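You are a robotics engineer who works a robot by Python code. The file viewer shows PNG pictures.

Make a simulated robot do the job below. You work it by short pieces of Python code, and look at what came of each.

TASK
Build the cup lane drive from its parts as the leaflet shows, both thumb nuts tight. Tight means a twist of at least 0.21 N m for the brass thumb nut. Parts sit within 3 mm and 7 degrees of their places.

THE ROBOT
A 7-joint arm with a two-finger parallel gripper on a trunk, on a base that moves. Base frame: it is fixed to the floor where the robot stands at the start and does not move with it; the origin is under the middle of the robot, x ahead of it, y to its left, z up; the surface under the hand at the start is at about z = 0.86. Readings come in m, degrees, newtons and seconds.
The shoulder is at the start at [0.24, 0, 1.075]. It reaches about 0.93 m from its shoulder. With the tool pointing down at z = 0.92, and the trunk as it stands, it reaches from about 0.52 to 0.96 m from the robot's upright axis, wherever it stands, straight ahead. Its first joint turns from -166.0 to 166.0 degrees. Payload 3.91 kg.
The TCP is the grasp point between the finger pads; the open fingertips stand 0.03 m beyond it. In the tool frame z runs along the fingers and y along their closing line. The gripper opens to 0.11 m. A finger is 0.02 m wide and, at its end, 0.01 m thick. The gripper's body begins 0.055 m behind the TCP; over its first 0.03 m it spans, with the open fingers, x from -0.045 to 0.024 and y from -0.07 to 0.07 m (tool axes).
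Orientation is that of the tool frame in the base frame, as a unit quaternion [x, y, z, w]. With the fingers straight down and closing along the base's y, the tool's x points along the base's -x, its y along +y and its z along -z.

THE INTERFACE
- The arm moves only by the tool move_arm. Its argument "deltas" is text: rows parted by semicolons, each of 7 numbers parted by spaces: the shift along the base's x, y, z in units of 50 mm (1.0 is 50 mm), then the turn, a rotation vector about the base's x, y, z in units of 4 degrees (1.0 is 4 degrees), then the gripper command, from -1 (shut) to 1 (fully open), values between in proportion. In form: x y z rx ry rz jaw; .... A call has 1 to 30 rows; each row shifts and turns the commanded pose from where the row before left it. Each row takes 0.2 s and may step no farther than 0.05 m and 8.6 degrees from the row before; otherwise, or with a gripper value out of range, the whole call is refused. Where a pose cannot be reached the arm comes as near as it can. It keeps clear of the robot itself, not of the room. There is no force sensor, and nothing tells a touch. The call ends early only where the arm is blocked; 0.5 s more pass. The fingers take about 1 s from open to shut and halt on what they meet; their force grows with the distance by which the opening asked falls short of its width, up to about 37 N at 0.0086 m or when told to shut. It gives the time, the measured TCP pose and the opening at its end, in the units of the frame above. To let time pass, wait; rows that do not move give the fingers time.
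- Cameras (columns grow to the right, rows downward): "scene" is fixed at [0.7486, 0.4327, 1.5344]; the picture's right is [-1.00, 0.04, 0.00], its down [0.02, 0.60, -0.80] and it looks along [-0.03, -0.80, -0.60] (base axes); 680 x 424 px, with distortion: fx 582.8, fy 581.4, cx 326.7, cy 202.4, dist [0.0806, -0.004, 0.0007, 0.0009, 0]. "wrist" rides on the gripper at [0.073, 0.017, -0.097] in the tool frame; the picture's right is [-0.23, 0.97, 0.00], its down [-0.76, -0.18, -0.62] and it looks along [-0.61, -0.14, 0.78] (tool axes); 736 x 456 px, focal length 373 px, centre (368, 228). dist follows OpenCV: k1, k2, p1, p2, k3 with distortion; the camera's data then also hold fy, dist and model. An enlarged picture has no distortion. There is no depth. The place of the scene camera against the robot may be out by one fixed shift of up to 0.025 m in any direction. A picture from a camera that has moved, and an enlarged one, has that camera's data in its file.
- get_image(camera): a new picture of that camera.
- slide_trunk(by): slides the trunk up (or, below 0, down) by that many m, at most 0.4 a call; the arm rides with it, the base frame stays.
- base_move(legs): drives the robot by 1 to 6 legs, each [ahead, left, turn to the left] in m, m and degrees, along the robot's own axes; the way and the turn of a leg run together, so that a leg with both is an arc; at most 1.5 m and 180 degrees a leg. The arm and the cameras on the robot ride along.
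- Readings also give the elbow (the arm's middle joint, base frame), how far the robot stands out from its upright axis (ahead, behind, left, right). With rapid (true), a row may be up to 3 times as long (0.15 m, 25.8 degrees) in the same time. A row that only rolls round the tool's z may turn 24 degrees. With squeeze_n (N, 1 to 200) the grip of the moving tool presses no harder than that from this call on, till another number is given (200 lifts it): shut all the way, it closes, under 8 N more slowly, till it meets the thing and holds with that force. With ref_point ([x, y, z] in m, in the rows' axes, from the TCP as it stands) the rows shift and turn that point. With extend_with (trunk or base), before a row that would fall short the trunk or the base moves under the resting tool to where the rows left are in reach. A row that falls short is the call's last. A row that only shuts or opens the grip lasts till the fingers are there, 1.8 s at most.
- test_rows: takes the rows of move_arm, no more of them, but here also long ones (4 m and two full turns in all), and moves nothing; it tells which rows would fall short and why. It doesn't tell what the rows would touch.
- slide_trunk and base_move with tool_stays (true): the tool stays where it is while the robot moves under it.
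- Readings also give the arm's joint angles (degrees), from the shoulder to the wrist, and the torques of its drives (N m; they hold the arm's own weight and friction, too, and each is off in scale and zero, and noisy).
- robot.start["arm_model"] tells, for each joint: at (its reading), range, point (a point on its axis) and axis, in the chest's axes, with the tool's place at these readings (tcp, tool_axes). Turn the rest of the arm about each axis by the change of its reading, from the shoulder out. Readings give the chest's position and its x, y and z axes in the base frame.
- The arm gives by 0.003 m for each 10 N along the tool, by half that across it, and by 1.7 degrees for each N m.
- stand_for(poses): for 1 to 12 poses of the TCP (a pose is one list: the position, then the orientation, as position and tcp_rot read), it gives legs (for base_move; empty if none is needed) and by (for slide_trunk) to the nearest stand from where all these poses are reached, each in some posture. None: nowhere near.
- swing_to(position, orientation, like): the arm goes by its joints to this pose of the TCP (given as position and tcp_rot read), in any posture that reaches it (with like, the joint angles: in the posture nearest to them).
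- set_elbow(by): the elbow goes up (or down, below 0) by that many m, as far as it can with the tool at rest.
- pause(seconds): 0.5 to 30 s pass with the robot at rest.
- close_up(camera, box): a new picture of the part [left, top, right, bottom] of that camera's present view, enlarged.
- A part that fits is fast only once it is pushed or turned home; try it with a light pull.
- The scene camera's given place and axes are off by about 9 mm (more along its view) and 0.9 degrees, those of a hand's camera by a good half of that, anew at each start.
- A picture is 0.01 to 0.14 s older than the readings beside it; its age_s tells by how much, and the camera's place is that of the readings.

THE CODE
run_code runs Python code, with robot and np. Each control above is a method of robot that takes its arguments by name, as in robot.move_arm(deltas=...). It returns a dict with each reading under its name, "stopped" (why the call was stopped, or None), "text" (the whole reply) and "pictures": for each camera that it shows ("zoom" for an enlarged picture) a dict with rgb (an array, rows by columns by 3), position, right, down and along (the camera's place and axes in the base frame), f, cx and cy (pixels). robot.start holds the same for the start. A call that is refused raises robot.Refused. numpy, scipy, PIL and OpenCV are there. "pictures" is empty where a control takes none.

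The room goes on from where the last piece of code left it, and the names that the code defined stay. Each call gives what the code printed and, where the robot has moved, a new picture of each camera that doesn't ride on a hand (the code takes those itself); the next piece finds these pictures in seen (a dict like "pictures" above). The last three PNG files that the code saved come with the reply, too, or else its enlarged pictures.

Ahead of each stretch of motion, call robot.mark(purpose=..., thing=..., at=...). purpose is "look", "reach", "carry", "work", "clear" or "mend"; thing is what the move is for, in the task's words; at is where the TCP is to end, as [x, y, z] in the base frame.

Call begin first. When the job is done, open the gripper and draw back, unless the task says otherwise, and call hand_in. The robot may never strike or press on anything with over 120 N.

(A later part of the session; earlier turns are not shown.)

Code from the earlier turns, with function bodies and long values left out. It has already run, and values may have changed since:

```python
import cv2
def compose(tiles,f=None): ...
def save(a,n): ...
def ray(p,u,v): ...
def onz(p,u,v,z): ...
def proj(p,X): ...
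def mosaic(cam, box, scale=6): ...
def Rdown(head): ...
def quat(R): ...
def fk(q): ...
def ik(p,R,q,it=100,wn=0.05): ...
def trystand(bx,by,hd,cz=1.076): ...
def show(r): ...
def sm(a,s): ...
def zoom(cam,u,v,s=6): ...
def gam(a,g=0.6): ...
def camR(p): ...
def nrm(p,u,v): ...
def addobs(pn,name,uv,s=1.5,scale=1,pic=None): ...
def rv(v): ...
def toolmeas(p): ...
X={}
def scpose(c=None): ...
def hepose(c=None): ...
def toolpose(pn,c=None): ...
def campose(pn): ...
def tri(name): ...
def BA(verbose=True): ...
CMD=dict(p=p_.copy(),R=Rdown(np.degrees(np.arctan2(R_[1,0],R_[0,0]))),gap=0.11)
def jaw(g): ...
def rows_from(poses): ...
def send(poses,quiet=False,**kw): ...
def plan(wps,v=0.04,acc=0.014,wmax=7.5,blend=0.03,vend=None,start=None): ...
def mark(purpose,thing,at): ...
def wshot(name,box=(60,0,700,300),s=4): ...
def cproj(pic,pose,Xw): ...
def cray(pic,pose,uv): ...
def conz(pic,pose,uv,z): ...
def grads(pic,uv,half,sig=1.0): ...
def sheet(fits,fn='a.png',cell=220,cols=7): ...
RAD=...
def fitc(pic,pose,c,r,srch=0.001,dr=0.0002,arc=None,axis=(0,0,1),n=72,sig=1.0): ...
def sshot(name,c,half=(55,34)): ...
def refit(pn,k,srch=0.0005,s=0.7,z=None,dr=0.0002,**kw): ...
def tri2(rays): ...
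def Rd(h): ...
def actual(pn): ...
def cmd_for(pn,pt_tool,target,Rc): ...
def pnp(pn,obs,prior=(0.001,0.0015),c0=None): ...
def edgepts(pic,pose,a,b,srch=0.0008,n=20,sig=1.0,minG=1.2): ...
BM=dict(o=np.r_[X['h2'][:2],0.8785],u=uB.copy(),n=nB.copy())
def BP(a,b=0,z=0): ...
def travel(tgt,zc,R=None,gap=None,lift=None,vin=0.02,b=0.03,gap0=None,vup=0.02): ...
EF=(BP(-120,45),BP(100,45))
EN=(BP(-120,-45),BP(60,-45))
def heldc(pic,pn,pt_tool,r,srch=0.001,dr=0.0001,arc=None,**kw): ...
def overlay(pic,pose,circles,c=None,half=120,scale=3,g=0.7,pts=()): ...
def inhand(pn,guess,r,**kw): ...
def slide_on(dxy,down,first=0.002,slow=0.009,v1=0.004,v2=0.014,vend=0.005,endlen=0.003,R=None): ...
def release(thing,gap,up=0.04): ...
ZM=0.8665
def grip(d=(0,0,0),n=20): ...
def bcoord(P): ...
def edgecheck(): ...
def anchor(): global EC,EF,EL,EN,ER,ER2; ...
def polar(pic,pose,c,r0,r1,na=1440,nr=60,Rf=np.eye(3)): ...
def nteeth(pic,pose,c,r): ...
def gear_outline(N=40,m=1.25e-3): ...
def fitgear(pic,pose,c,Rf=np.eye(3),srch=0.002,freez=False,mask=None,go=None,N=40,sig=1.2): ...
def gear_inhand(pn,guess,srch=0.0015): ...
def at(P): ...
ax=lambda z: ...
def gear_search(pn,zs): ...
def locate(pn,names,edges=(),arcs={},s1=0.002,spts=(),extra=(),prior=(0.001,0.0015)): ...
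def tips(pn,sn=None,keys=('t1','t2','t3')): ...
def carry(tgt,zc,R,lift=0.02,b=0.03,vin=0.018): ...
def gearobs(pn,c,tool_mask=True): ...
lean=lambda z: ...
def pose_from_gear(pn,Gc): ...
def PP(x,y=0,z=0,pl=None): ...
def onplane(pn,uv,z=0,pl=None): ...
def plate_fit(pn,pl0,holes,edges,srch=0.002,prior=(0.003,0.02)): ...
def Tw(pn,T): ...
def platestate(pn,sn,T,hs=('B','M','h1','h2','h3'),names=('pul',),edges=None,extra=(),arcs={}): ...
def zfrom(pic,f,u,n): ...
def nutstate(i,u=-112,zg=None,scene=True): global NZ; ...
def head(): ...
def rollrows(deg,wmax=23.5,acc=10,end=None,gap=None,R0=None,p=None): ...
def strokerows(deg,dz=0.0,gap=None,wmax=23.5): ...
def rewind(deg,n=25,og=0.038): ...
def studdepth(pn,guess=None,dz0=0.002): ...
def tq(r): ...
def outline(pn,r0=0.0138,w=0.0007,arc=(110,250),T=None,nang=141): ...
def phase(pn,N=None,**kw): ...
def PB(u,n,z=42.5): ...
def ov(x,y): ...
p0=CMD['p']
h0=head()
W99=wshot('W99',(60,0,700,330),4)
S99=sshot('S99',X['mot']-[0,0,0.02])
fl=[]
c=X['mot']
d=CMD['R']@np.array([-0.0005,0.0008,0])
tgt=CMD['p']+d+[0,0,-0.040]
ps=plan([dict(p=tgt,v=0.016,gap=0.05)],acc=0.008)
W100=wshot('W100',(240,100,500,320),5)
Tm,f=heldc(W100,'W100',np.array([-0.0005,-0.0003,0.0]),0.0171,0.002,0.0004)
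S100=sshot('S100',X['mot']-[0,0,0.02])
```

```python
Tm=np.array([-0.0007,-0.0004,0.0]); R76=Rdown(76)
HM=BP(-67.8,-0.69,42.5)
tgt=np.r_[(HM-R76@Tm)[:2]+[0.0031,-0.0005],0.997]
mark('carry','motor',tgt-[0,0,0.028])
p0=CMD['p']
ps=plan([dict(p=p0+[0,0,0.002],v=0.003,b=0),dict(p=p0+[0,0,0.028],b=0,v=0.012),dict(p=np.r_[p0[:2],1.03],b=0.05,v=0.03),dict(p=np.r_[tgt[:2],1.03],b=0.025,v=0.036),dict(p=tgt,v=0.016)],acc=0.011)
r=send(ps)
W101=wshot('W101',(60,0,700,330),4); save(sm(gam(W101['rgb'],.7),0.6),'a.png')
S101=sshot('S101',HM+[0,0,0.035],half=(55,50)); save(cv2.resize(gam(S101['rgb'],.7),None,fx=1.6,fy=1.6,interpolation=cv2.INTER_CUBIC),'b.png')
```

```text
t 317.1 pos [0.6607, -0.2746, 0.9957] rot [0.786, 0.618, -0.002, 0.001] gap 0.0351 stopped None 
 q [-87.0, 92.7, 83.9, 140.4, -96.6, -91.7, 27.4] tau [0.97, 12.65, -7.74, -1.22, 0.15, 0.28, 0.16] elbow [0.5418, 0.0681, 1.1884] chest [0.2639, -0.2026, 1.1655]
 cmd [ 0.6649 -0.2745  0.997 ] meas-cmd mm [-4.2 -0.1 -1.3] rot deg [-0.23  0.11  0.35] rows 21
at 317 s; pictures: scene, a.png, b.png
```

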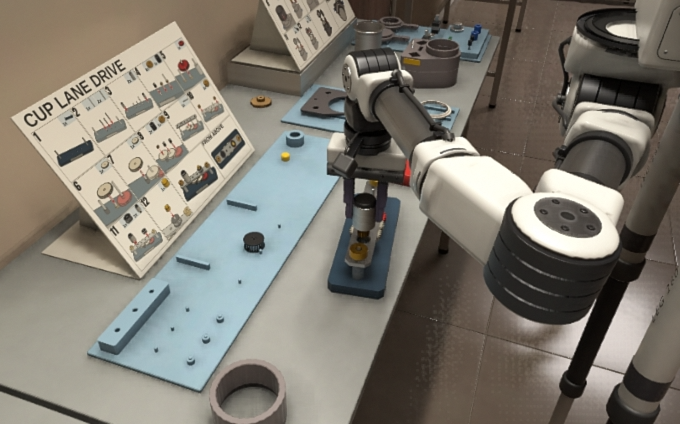

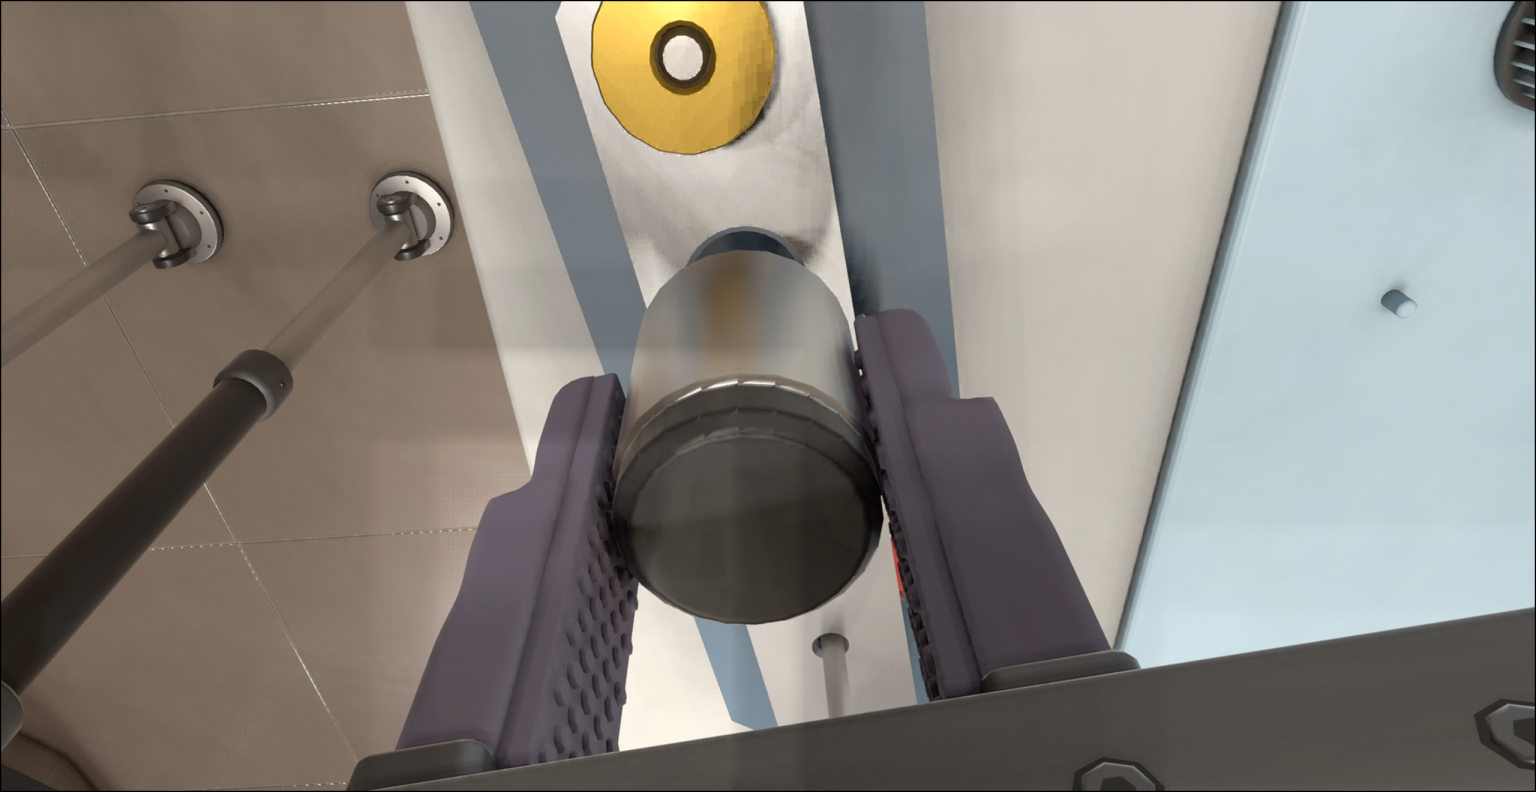

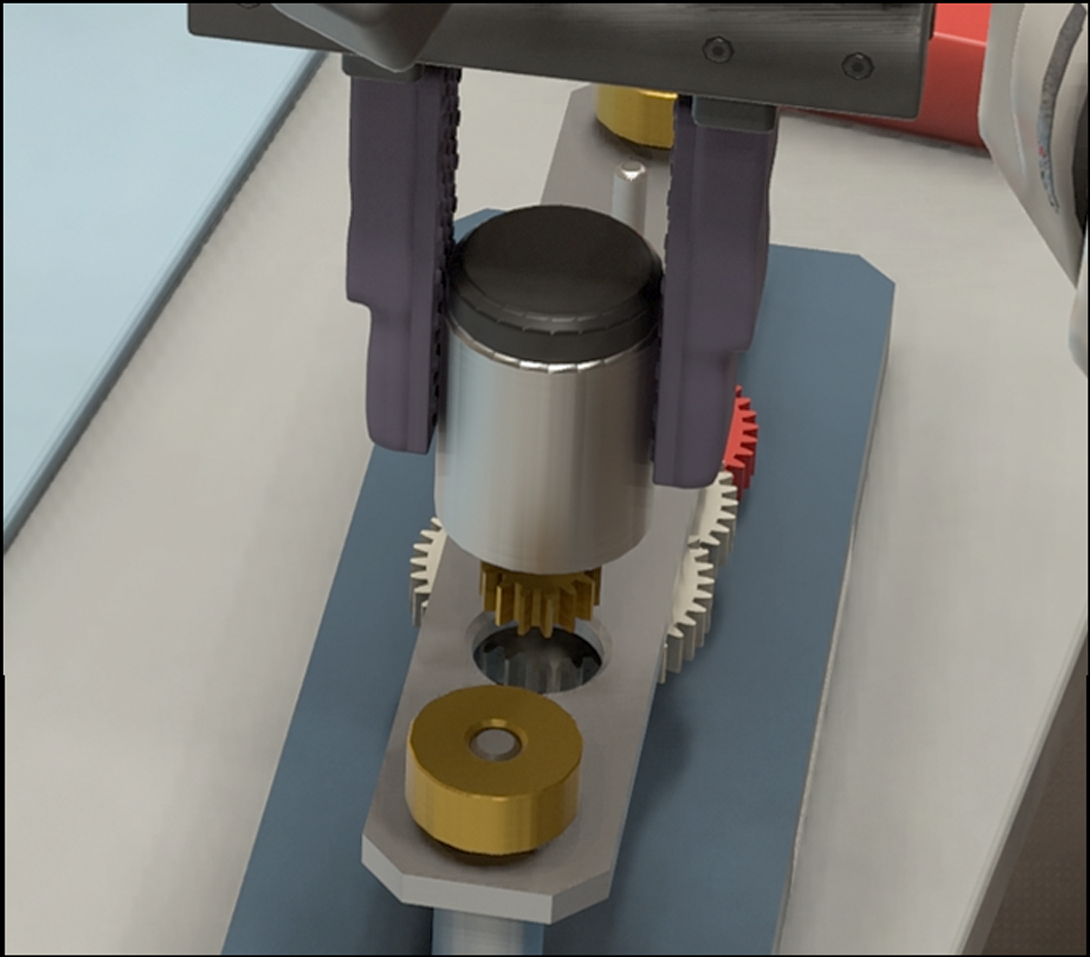

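```python
X['hM']=HM; X['ph3']=PB(33.8,0); RAD['ph3']=4.97
X['stL2']=BP(-112,-0.1,58.4); RAD['stL2']=3.0
fM=fitc(S101,scpose(),HM,0.0123,0.001,0.0001); print('hole scene',bcoord(fM['c']).round(2))
fS=fitc(S101,scpose(),X['stL2'],0.003,0.001,0.0001); print('stud scene',bcoord(fS['c']).round(2))
PE1=(PB(-115,20),PB(-60,20));PE2=(PB(-115,-20),PB(-60,-20))
ff=locate('W101',['stL2','ph3'],[PE1,PE2,EF,EN],s1=0.003)
p,R=toolpose('W101')
T1,f1=heldc(W101,'W101',np.array([-0.0007,-0.0004,-0.0005]),0.0173,0.002,0.0003); print('top in hand',(T1*1e3).round(2),f1['r'],bcoord(f1['c']).round(2))
g1=fitc(S101,scpose(),f1['c'],0.0173,0.002,0.0003); print('scene chamfer',bcoord(g1['c']).round(2),g1['r'])
g0=fitc(S101,scpose(),f1['c']+[0,0,0.002],0.0153,0.002,0.0003); print('scene top',bcoord(g0['c']).round(2),g0['r'])
sheet([('M',fM),('S',fS)]+ff+[('t',f1),('g1',g1),('g0',g0)],'a.png',cell=380,cols=4)
c=f1['c']
im1=overlay(S101,scpose(),[(c,0.0173),(c-[0,0,0.007],0.018),(c-[0,0,0.05],0.018),(c-[0,0,0.068],0.01),(HM,0.0123)],c=c-[0,0,0.04],half=(110,190),scale=3.2)
im2=overlay(W101,campose('W101'),[(c,0.0173),(c-[0,0,0.007],0.018),(c-[0,0,0.05],0.018),(c-[0,0,0.068],0.01),(HM,0.0123)],c=c-[0,0,0.025],half=(260,380),scale=1.6)
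save(np.hstack([im1,im2]),'b.png')
```

```text
hole scene [-67.58  -0.76  42.5 ]
stud scene [-111.76   -0.2    58.4 ]
W101 res {'stL2': (3.3, -0.4), 'ph3': (-0.0, 0.4)} edges n=58 med 0.6
 tool [ 0.6617 -0.2734  0.9981] sd mm [0.14 0.13 0.23] act-cmd [-3.17  1.03  1.13] z-axis mrad [-1.2 -3.9] vs reading [ 0.1  1.1 -0.3] [-0.05 -0.11 -0.01]
top in hand [-0.74 -0.55 -0.5 ] 0.017379639475072407 [-68.26  -1.04 119.79]
scene chamfer [-66.85  -0.13 119.79] 0.017000015170503025
scene top [-67.53  -0.26 121.79] 0.015133603911779737
at 317 s; pictures: a.png, b.png
```

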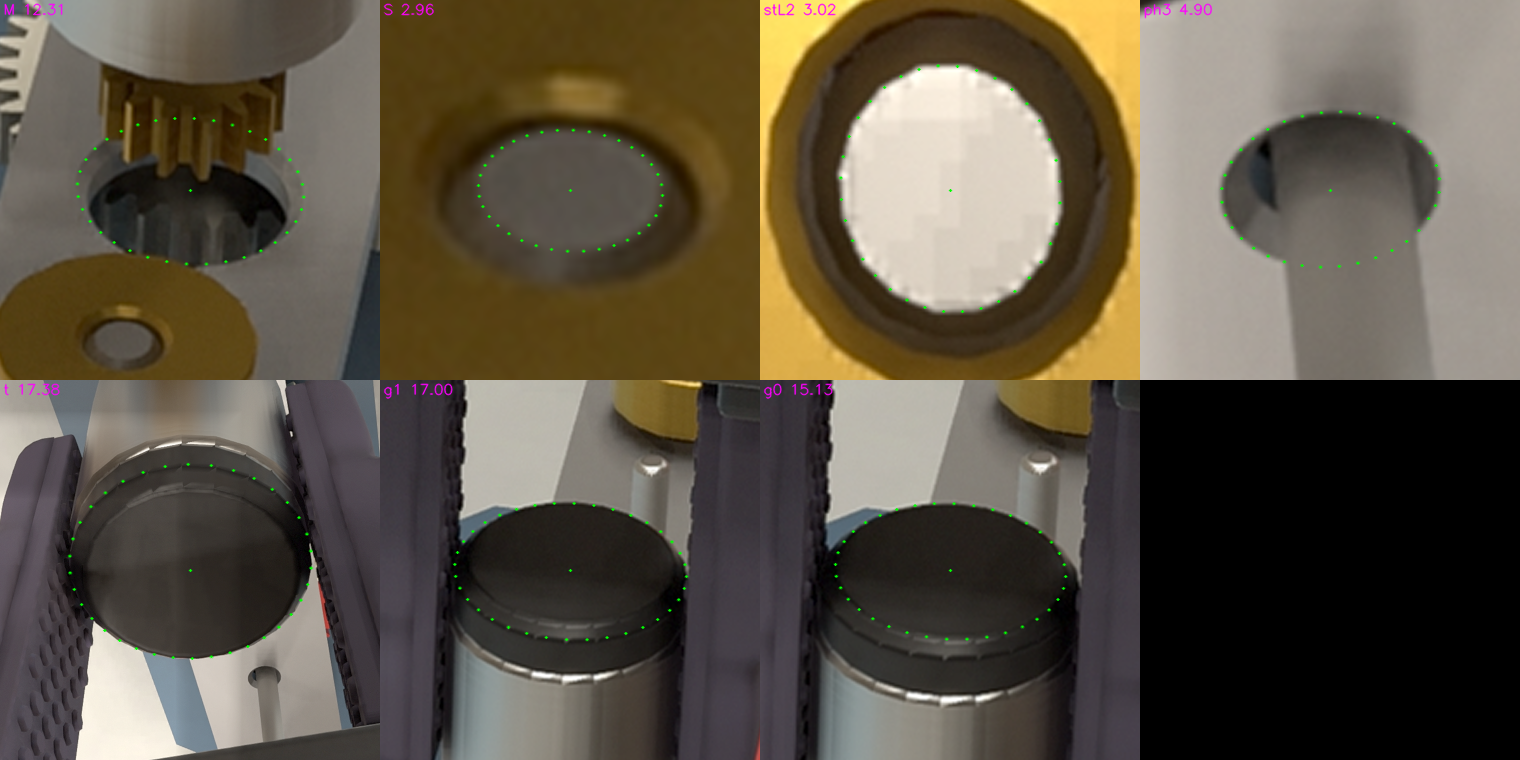

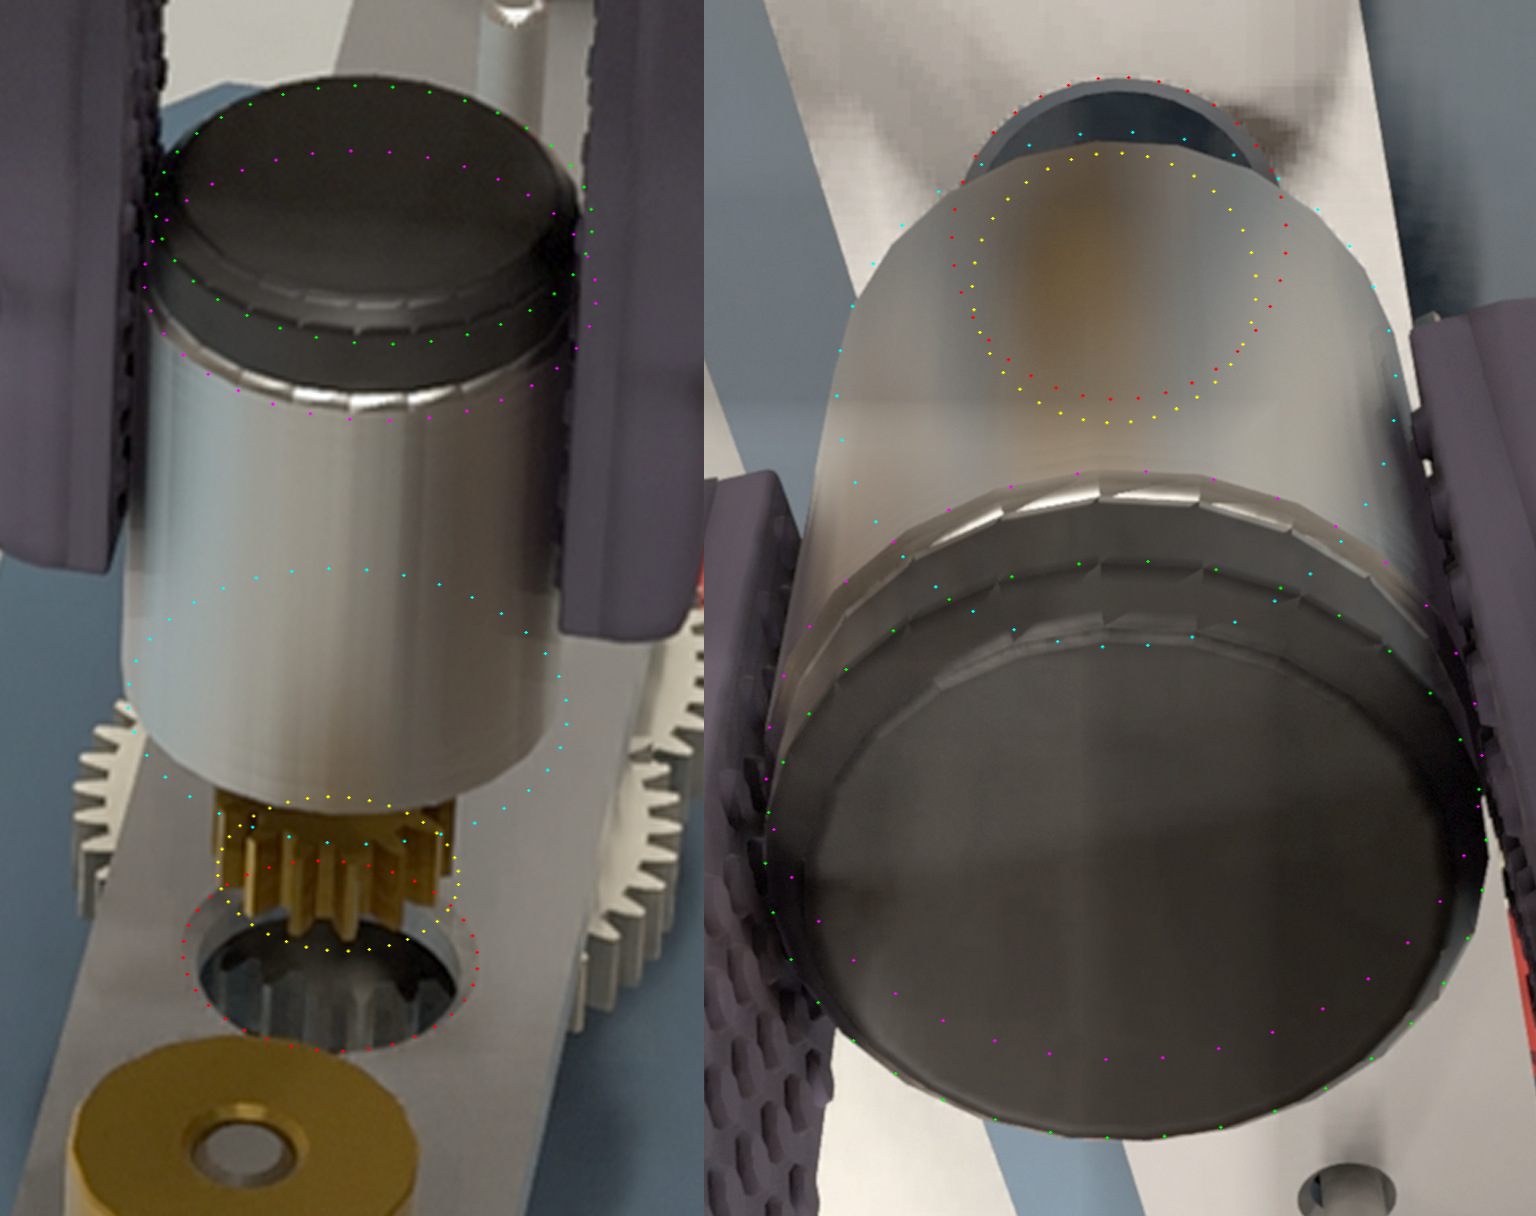

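```python
d=0.0007*BM['u']
r=send(slide_on(d,0.025,first=0.005,slow=0.013,v1=0.005,v2=0.008,vend=0.004))
S102=sshot('S102',HM+[0,0,0.02],half=(55,50)); save(cv2.resize(gam(S102['rgb'],.7),None,fx=1.6,fy=1.6,interpolation=cv2.INTER_CUBIC),'b.png')
W102=wshot('W102',(240,40,500,320),4)
T2,f2=heldc(W102,'W102',T1,0.01738,0.002,0.0002); print('top in hand',(T2*1e3).round(2),f2['r'],'was',(T1*1e3).round(2))
save(gam(W102['rgb'],.6),'a.png')
```

```text
t 318.5 pos [0.6602, -0.2748, 0.9713] rot [0.786, 0.618, -0.002, 0.001] gap 0.0351 stopped None 
 q [-86.9, 90.9, 88.1, 140.8, -92.2, -90.4, 27.1] tau [0.75, 13.05, -7.89, -0.47, 0.15, 0.31, 0.17] elbow [0.5423, 0.0687, 1.1749] chest [0.2639, -0.2026, 1.1655]
 cmd [ 0.6647 -0.2751  0.972 ] meas-cmd mm [-4.5  0.3 -0.7] rot deg [-0.23  0.11  0.35] rows 6
top in hand [-0.72 -0.55 -0.5 ] 0.017370913396871104 was [-0.74 -0.55 -0.5 ]
at 319 s; pictures: scene, b.png, a.png
```

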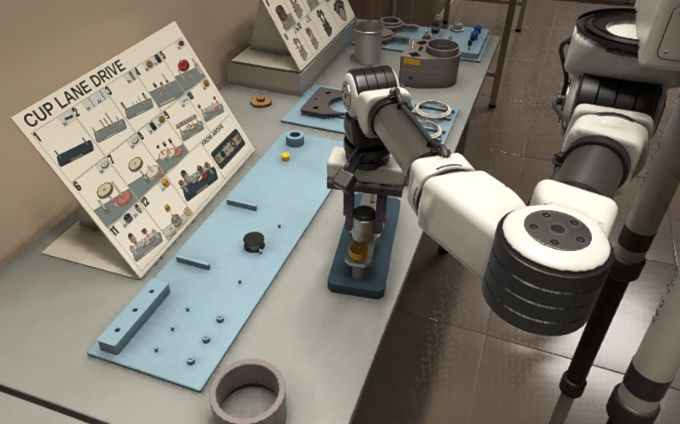

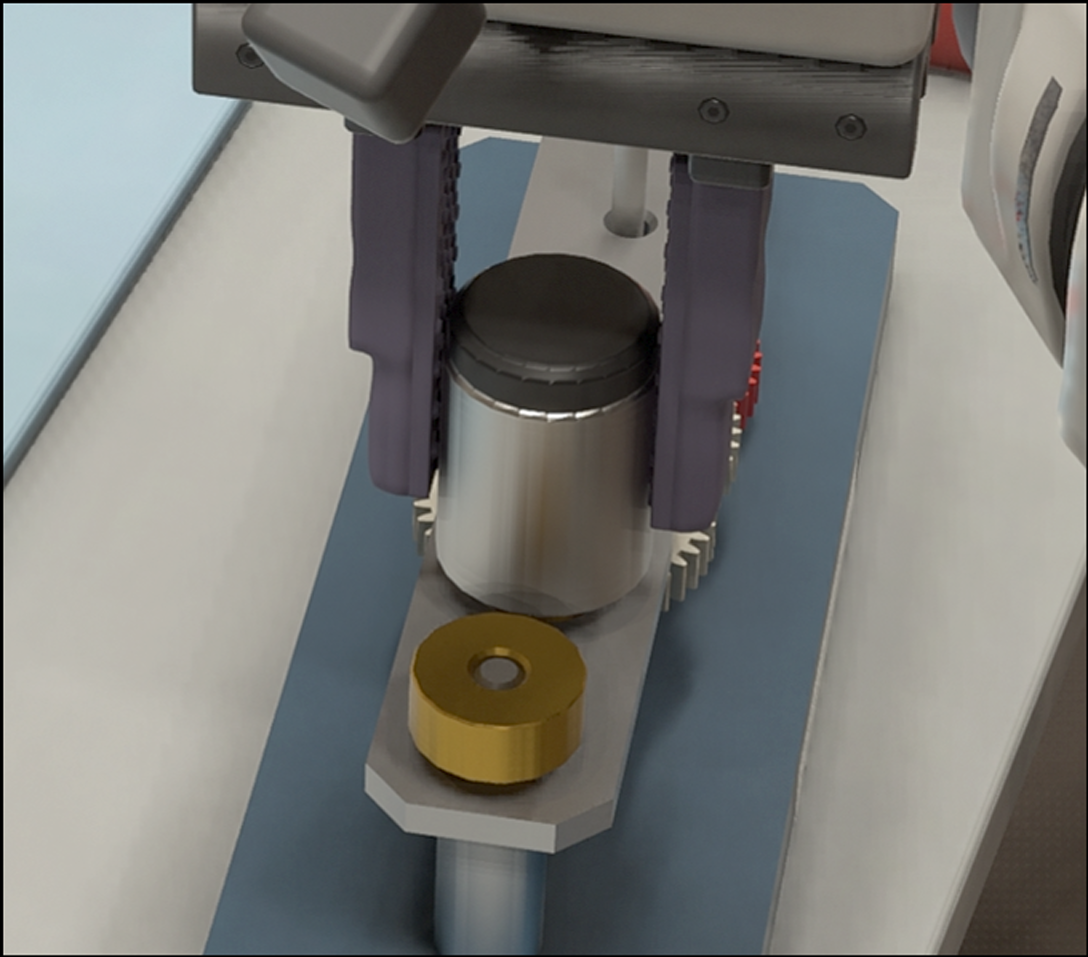

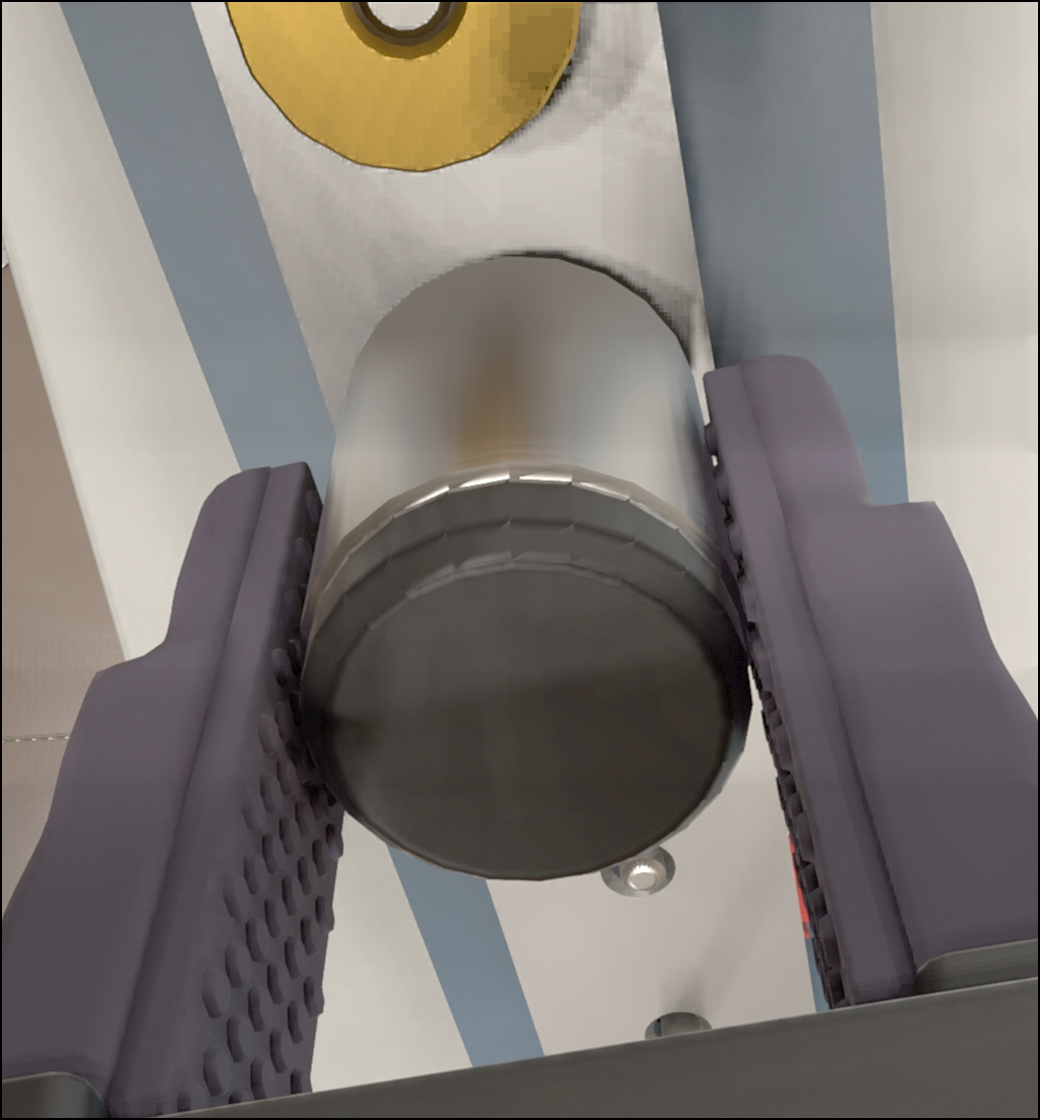

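```python
r=send(plan([dict(p=CMD['p']+[0,0,-0.0075],v=0.0025)],acc=0.005))
S103=sshot('S103',HM+[0,0,0.02],half=(55,50))
W103=wshot('W103',(240,0,500,320),4)
T3,f3=heldc(W103,'W103',T1,0.01738,0.002,0.0002); print('top in hand',(T3*1e3).round(2),f3['r'],'was',(T1*1e3).round(2))
for S,zz in ((S101,121.8),(S102,97),(S103,91)):
    g0=fitc(S,scpose(),BP(-67.6,-0.5,zz),0.0152,0.003,0.0001); print('top face z',zfrom(S,g0,-67.6,-0.6))
c=HM
im1=overlay(S103,scpose(),[(c,0.018),(c+[0,0,0.049],0.0152)],c=c+[0,0,0.02],half=(120,170),scale=3.2)
im2=overlay(W103,campose('W103'),[(c,0.018)],c=c+[0,0,0.02],half=(260,340),scale=1.6)
save(np.hstack([im1,im2]),'b.png')
```

```text
t 319.6 pos [0.6595, -0.2753, 0.9674] rot [0.786, 0.618, -0.002, 0.002] gap 0.0351 stopped None 
 q [-86.9, 90.5, 89.1, 140.7, -91.2, -89.9, 27.2] tau [-0.77, 12.81, -5.99, -0.91, 0.28, -0.5, 0.15] elbow [0.5466, 0.0688, 1.171] chest [0.2636, -0.2029, 1.1657]
 cmd [ 0.6647 -0.2751  0.9645] meas-cmd mm [-5.2 -0.2  2.9] rot deg [-0.32  0.04  0.35] rows 4
top in hand [-0.77 -0.54 -0.5 ] 0.017370300390145588 was [-0.74 -0.55 -0.5 ]
top face z (np.float64(121.87497005337103), array([1.3205, 0.071 ]))
top face z (np.float64(97.74317443081425), array([-0.1575, -0.0085]))
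top face z (np.float64(92.58493766411608), array([1.3348, 0.0717]))
at 320 s; pictures: scene, b.png
```

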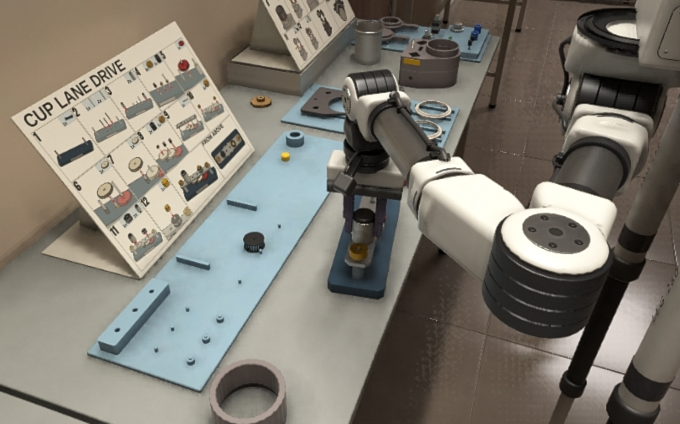

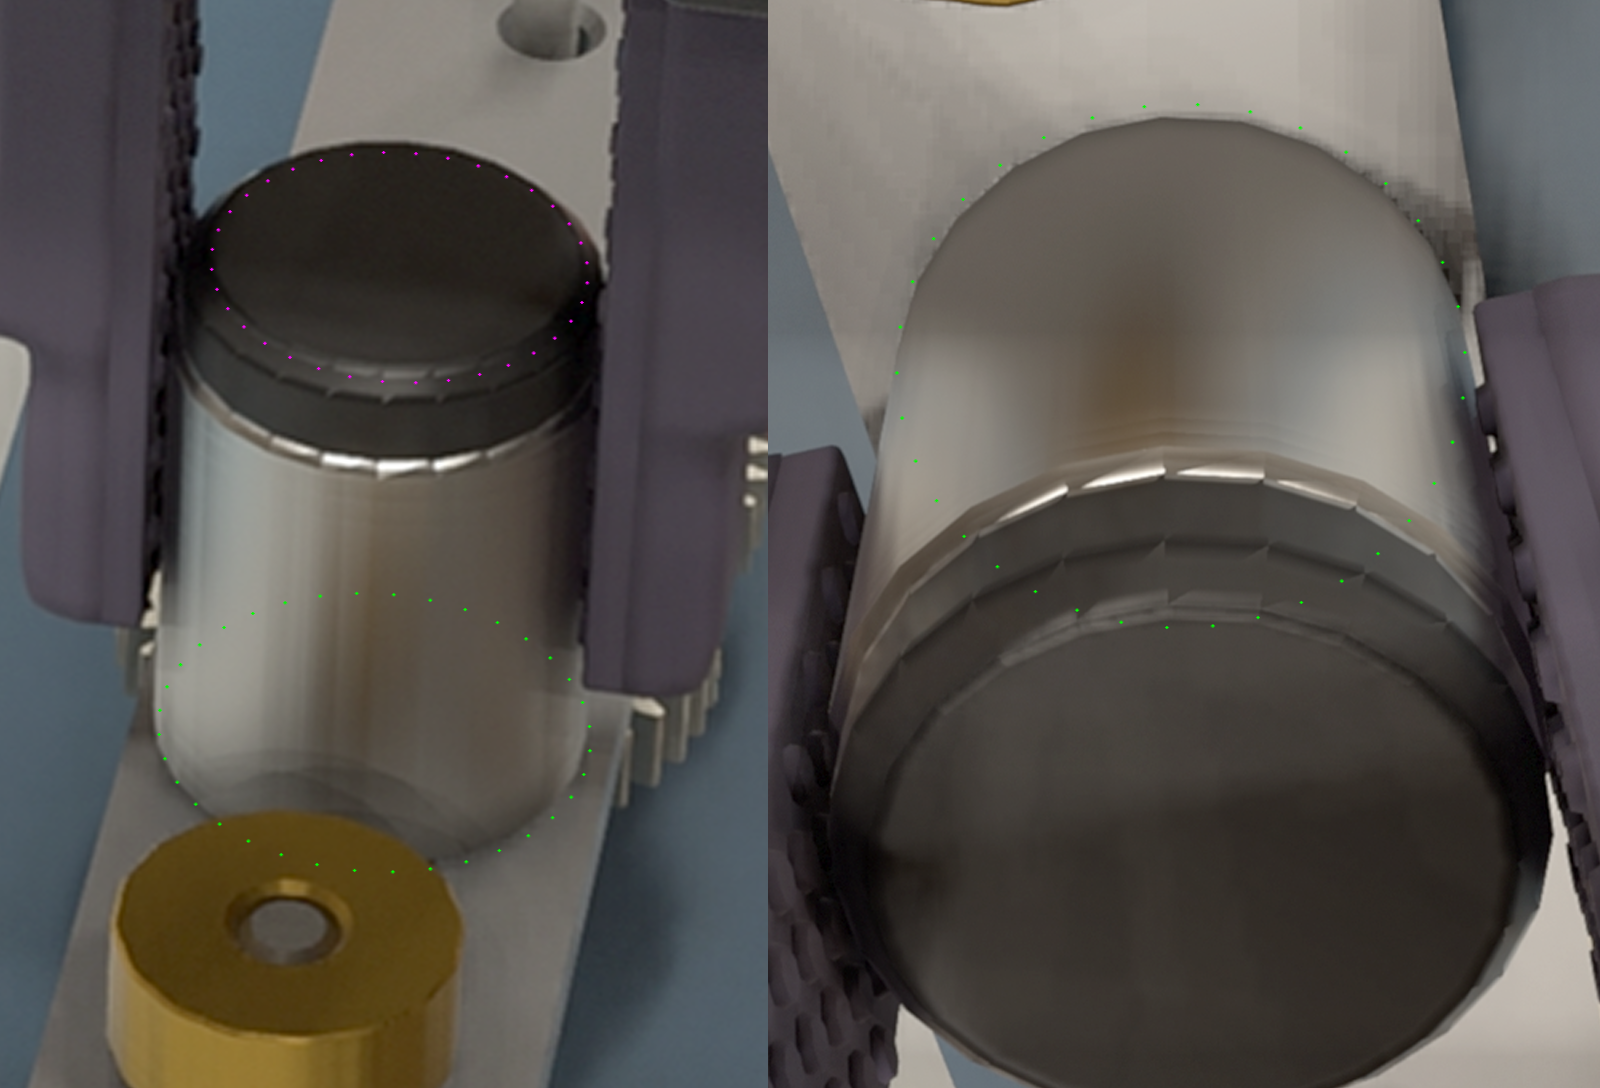

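```python
S104=sshot('S104',X['pul']-[0,0,0.01])
f=fitc(S104,scpose(),np.array([0.8415,-0.324,0.8855]),0.0179,0.002,0.0003); print(f['c'],f['r'])
c=f['c']
im=overlay(S104,scpose(),[(c,0.0179),(np.r_[c[:2],ZM],0.0179),(c,0.0042),(c,0.0032)],c=c-[0,0,0.01],half=(130,110),scale=5); save(im,'a.png')
uv0=cproj(S104,scpose(),c-[0,0,0.01]); print(uv0)
```

```text
[ 0.8414 -0.3227  0.8855] 0.01792340765092893
[339.89   211.5024]
at 320 s; pictures: a.png
```

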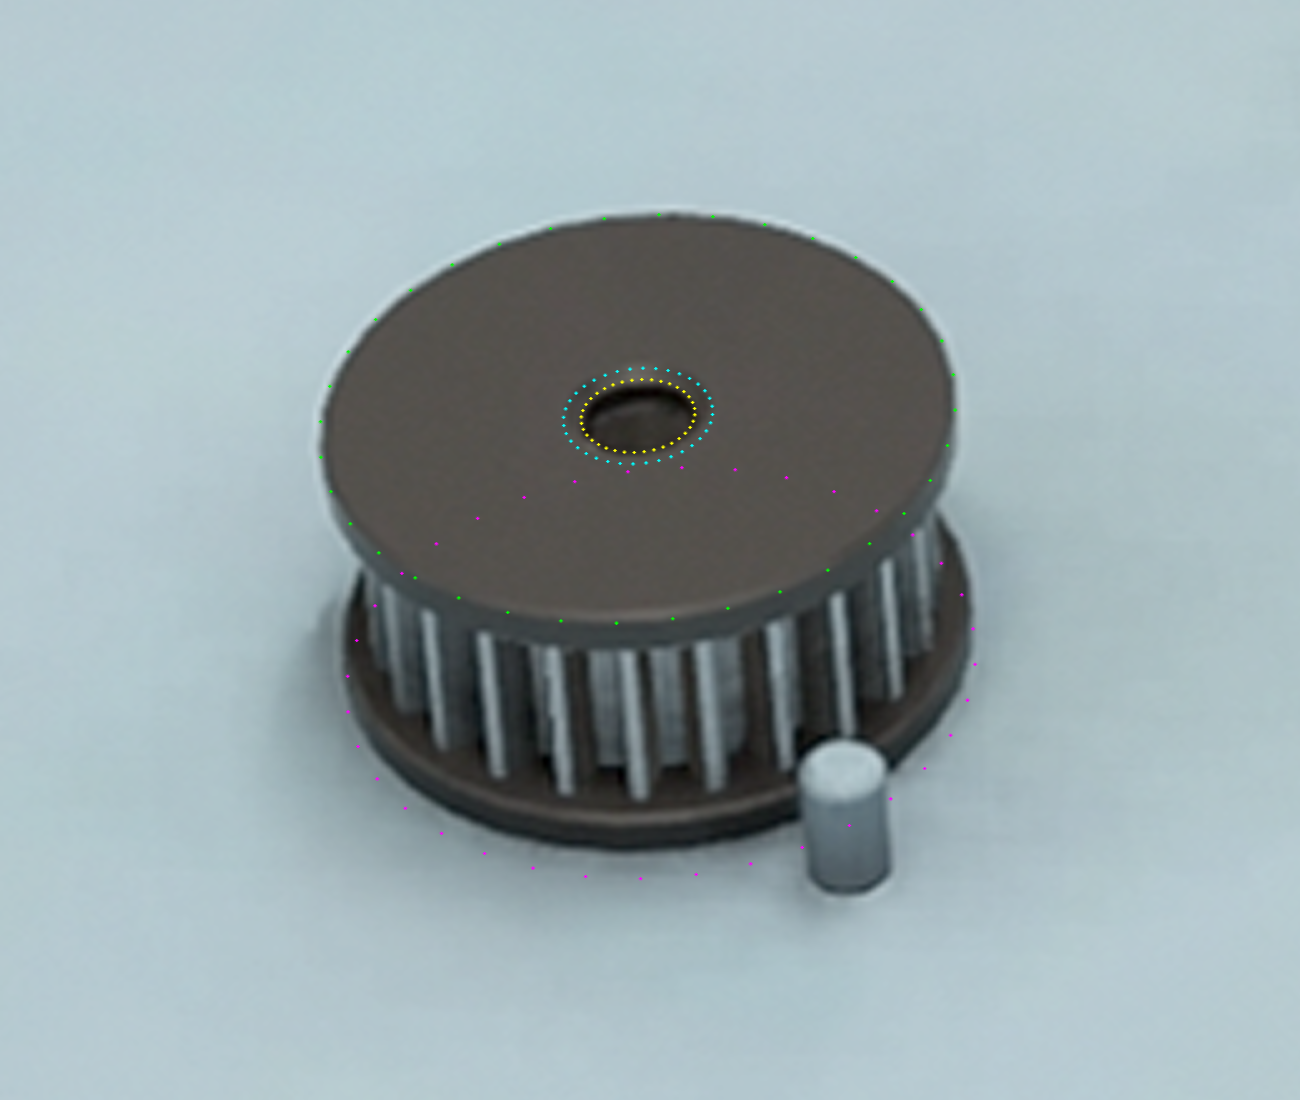

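```python
X['pul']=np.array([0.8416,-0.325,0.8835])
mark('clear','motor',CMD['p']+[0,0,0.05])
send([(CMD['p']+[0,0,0.0025],CMD['R'],0.0),(CMD['p']+[0,0,0.0025],CMD['R'],0.054)],quiet=True)
tgt=np.array([0.8446,-0.3253,0.9215])
mark('reach','black pulley',tgt-[0,0,0.024])
p0=CMD['p']
ps=plan([dict(p=np.r_[p0[:2],1.008],v=0.025,b=0),dict(p=np.r_[p0[:2],1.03],b=0.022),dict(p=np.r_[tgt[:2],1.02],R=Rdown(90),gap=0.056,b=0.07),dict(p=tgt,v=0.03)])
r=send(ps)
W105=wshot('W105',(60,0,700,330),4); save(sm(gam(W105['rgb'],.7),0.6),'a.png')
S105=sshot('S105',HM+[0,0,0.02],half=(55,50)); save(cv2.resize(gam(S105['rgb'],.7),None,fx=1.6,fy=1.6,interpolation=cv2.INTER_CUBIC),'b.png')
```

```text
t 323.6 pos [0.8392, -0.3244, 0.921] rot [0.707, 0.707, 0.002, 0.0] gap 0.0549 stopped None 
 q [-65.5, 88.9, 93.8, 105.5, -87.6, -86.7, 27.1] tau [0.55, 17.07, -9.5, -0.46, 0.15, 0.29, 0.18] elbow [0.644, -0.025, 1.1474] chest [0.2628, -0.2035, 1.1577]
 cmd [ 0.8446 -0.3253  0.9215] meas-cmd mm [-5.4  0.9 -0.5] rot deg [ 0.16 -0.16  0.  ] rows 13
at 324 s; pictures: scene, a.png, b.png
```

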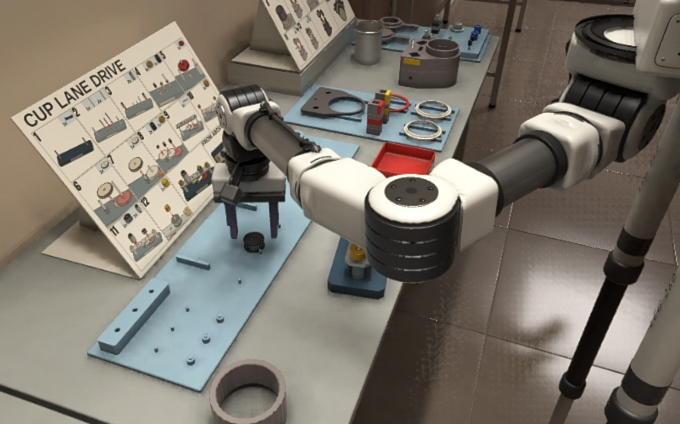

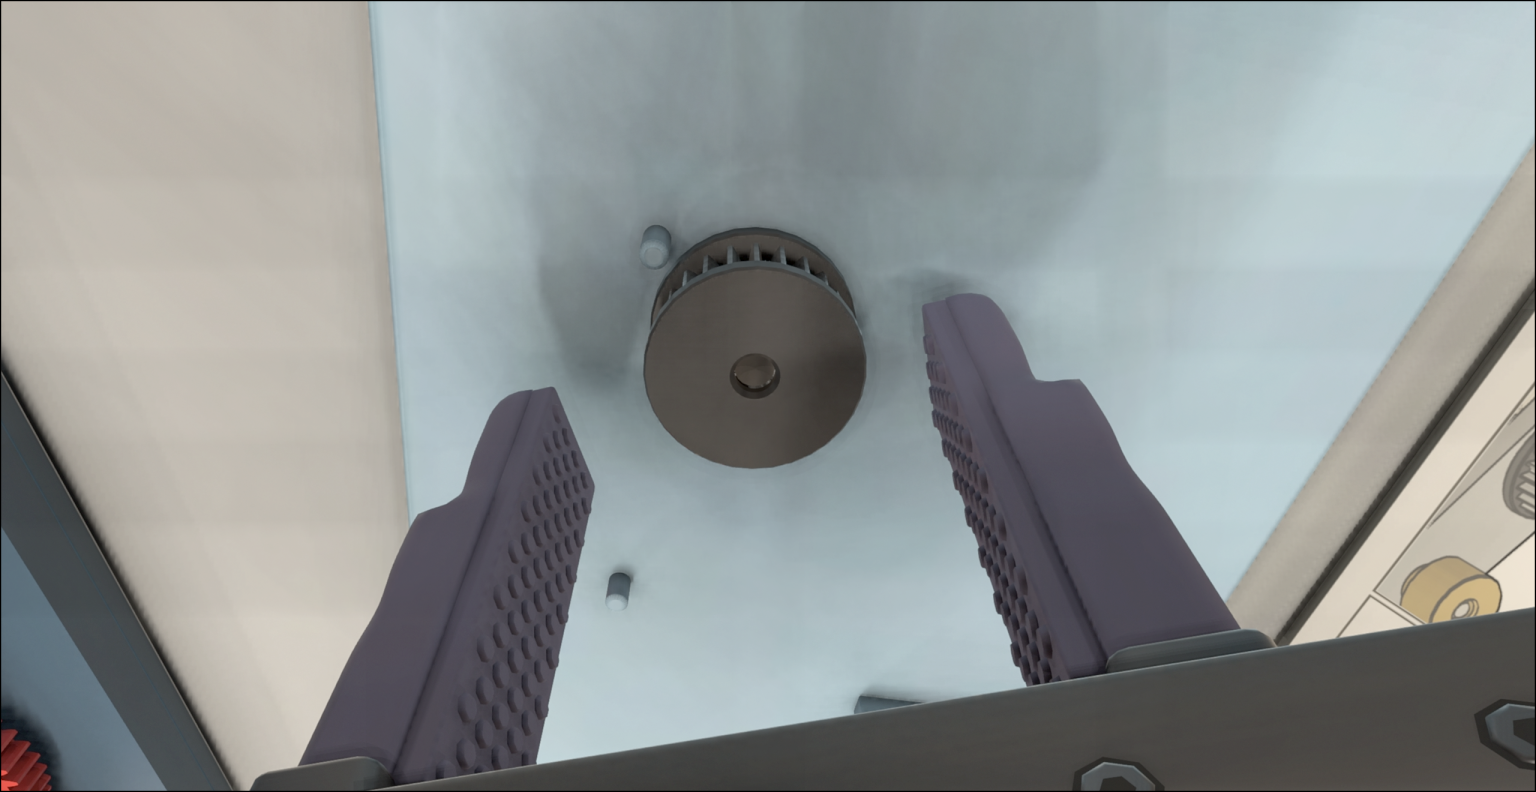

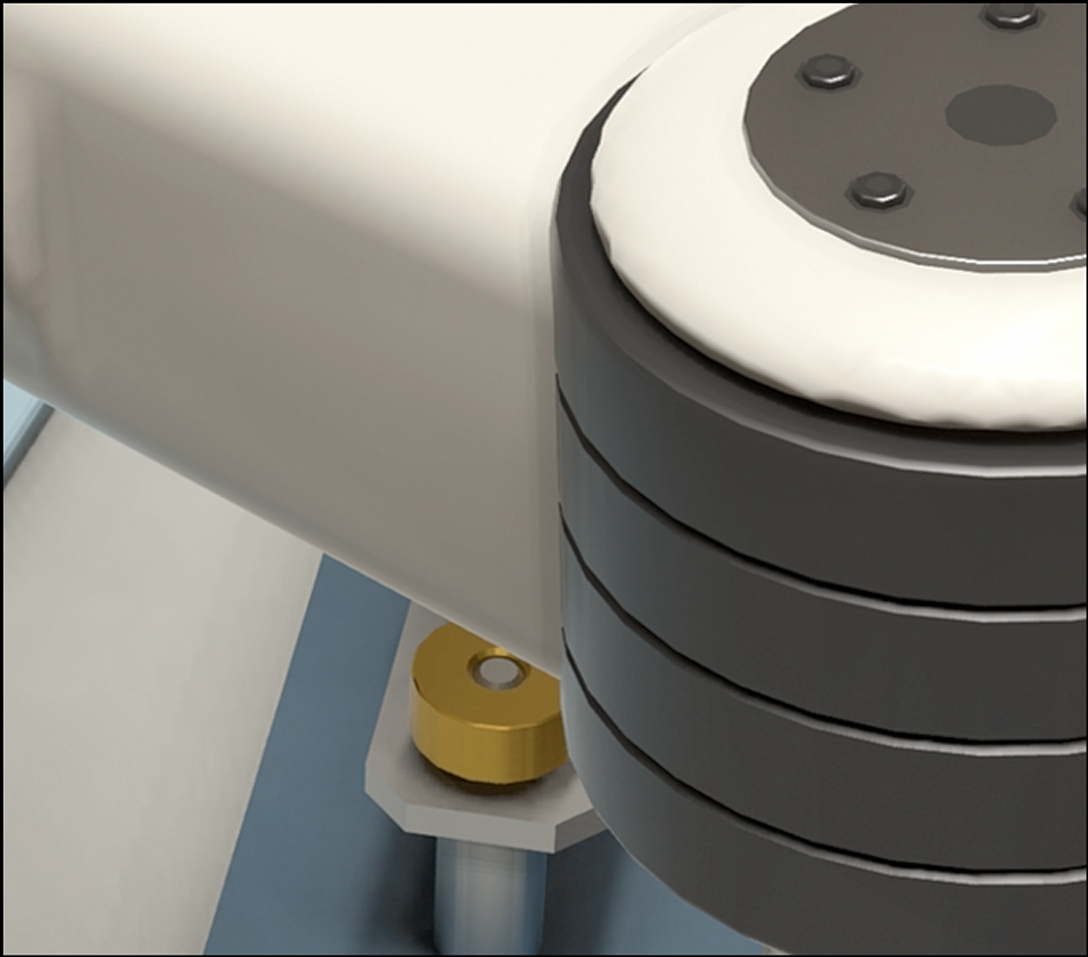

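```python
Ta,fa=heldc(W105,'W105',np.array([-0.001,0.001,0.0385]),0.0179,0.003,0.0005); print((Ta*1e3).round(2),fa['r'])
Tb,fb=heldc(W105,'W105',Ta,0.0041,0.001,0.0003); print((Tb*1e3).round(2),fb['r'])
S105p=sshot('S105p',X['pul']); g=fitc(S105p,scpose(),X['pul'],0.0179,0.002,0.0002); print(g['c'],g['r'])
p,R=toolpose('W105'); print('tool',p, 'pul from wrist',fa['c'])
x,e=tri2([(campose('W105')[0],cray(W105,campose('W105'),fb['uv'])),(scpose()[0],cray(S105p,scpose(),g['uv']))]); print(x,e,R.T@(x-p))
sheet([('a',fa),('b',fb),('s',g)],'a.png',cell=500)
```

```text
[-0.05  1.29 38.5 ] 0.018023577814364186
[-0.28  1.26 38.5 ] 0.00410552245654493
[ 0.8416 -0.3251  0.8835] 0.017925699824692304
tool [ 0.8394 -0.3242  0.9218] pul from wrist [ 0.8408 -0.3241  0.8833]
[ 0.8412 -0.3233  0.8852] [np.float64(0.27), np.float64(0.27)] [0.0008 0.0017 0.0367]
at 324 s; pictures: a.png
```

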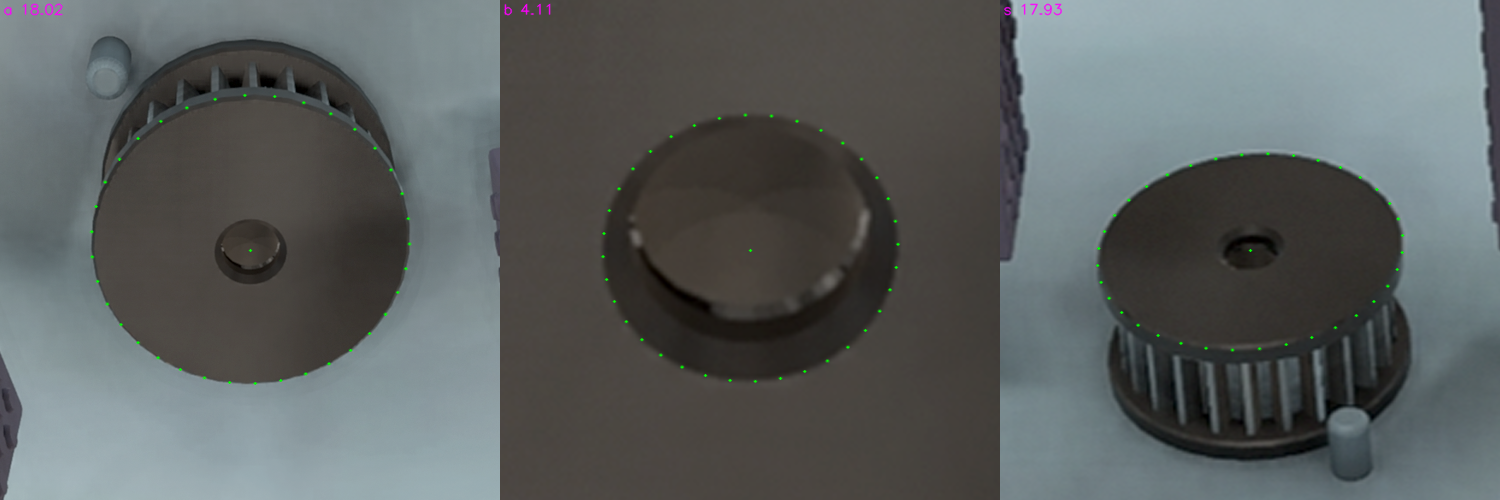

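```python
d=CMD['R']@np.array([0.0003,0.0015,0]); tgt=CMD['p']+d+[0,0,-0.023]
ps=plan([dict(p=tgt,v=0.011,gap=0.048)],acc=0.006); ps.append((tgt,CMD['R'],0.0))
r=send(ps,squeeze_n=20)
W106=wshot('W106',(240,80,500,300),5)
Tp,f=heldc(W106,'W106',np.array([-0.0005,-0.0003,0.0154]),0.0041,0.002,0.0003); print((Tp*1e3).round(2),f['r'])
S106=sshot('S106',X['pul']); save(cv2.resize(gam(S106['rgb'],.6),None,fx=1.6,fy=1.6,interpolation=cv2.INTER_CUBIC),'b.png')
save(sm(gam(W106['rgb'],.6),.8),'a.png')
```

```text
t 325.6 pos [0.8423, -0.3249, 0.8979] rot [0.707, 0.707, 0.002, -0.001] gap 0.0343 stopped None 
 q [-65.1, 86.9, 95.6, 104.4, -85.4, -85.5, 27.5] tau [1.1, 17.51, -9.51, 0.24, 0.16, 0.26, 0.18] elbow [0.6453, -0.0248, 1.1342] chest [0.2629, -0.2035, 1.1577]
 cmd [ 0.8461 -0.325   0.8985] meas-cmd mm [-3.8  0.1 -0.6] rot deg [ 0.24 -0.08  0.  ] rows 5
[-0.26 -0.46 15.4 ] 0.004117766507509804
at 326 s; pictures: scene, b.png, a.png
```

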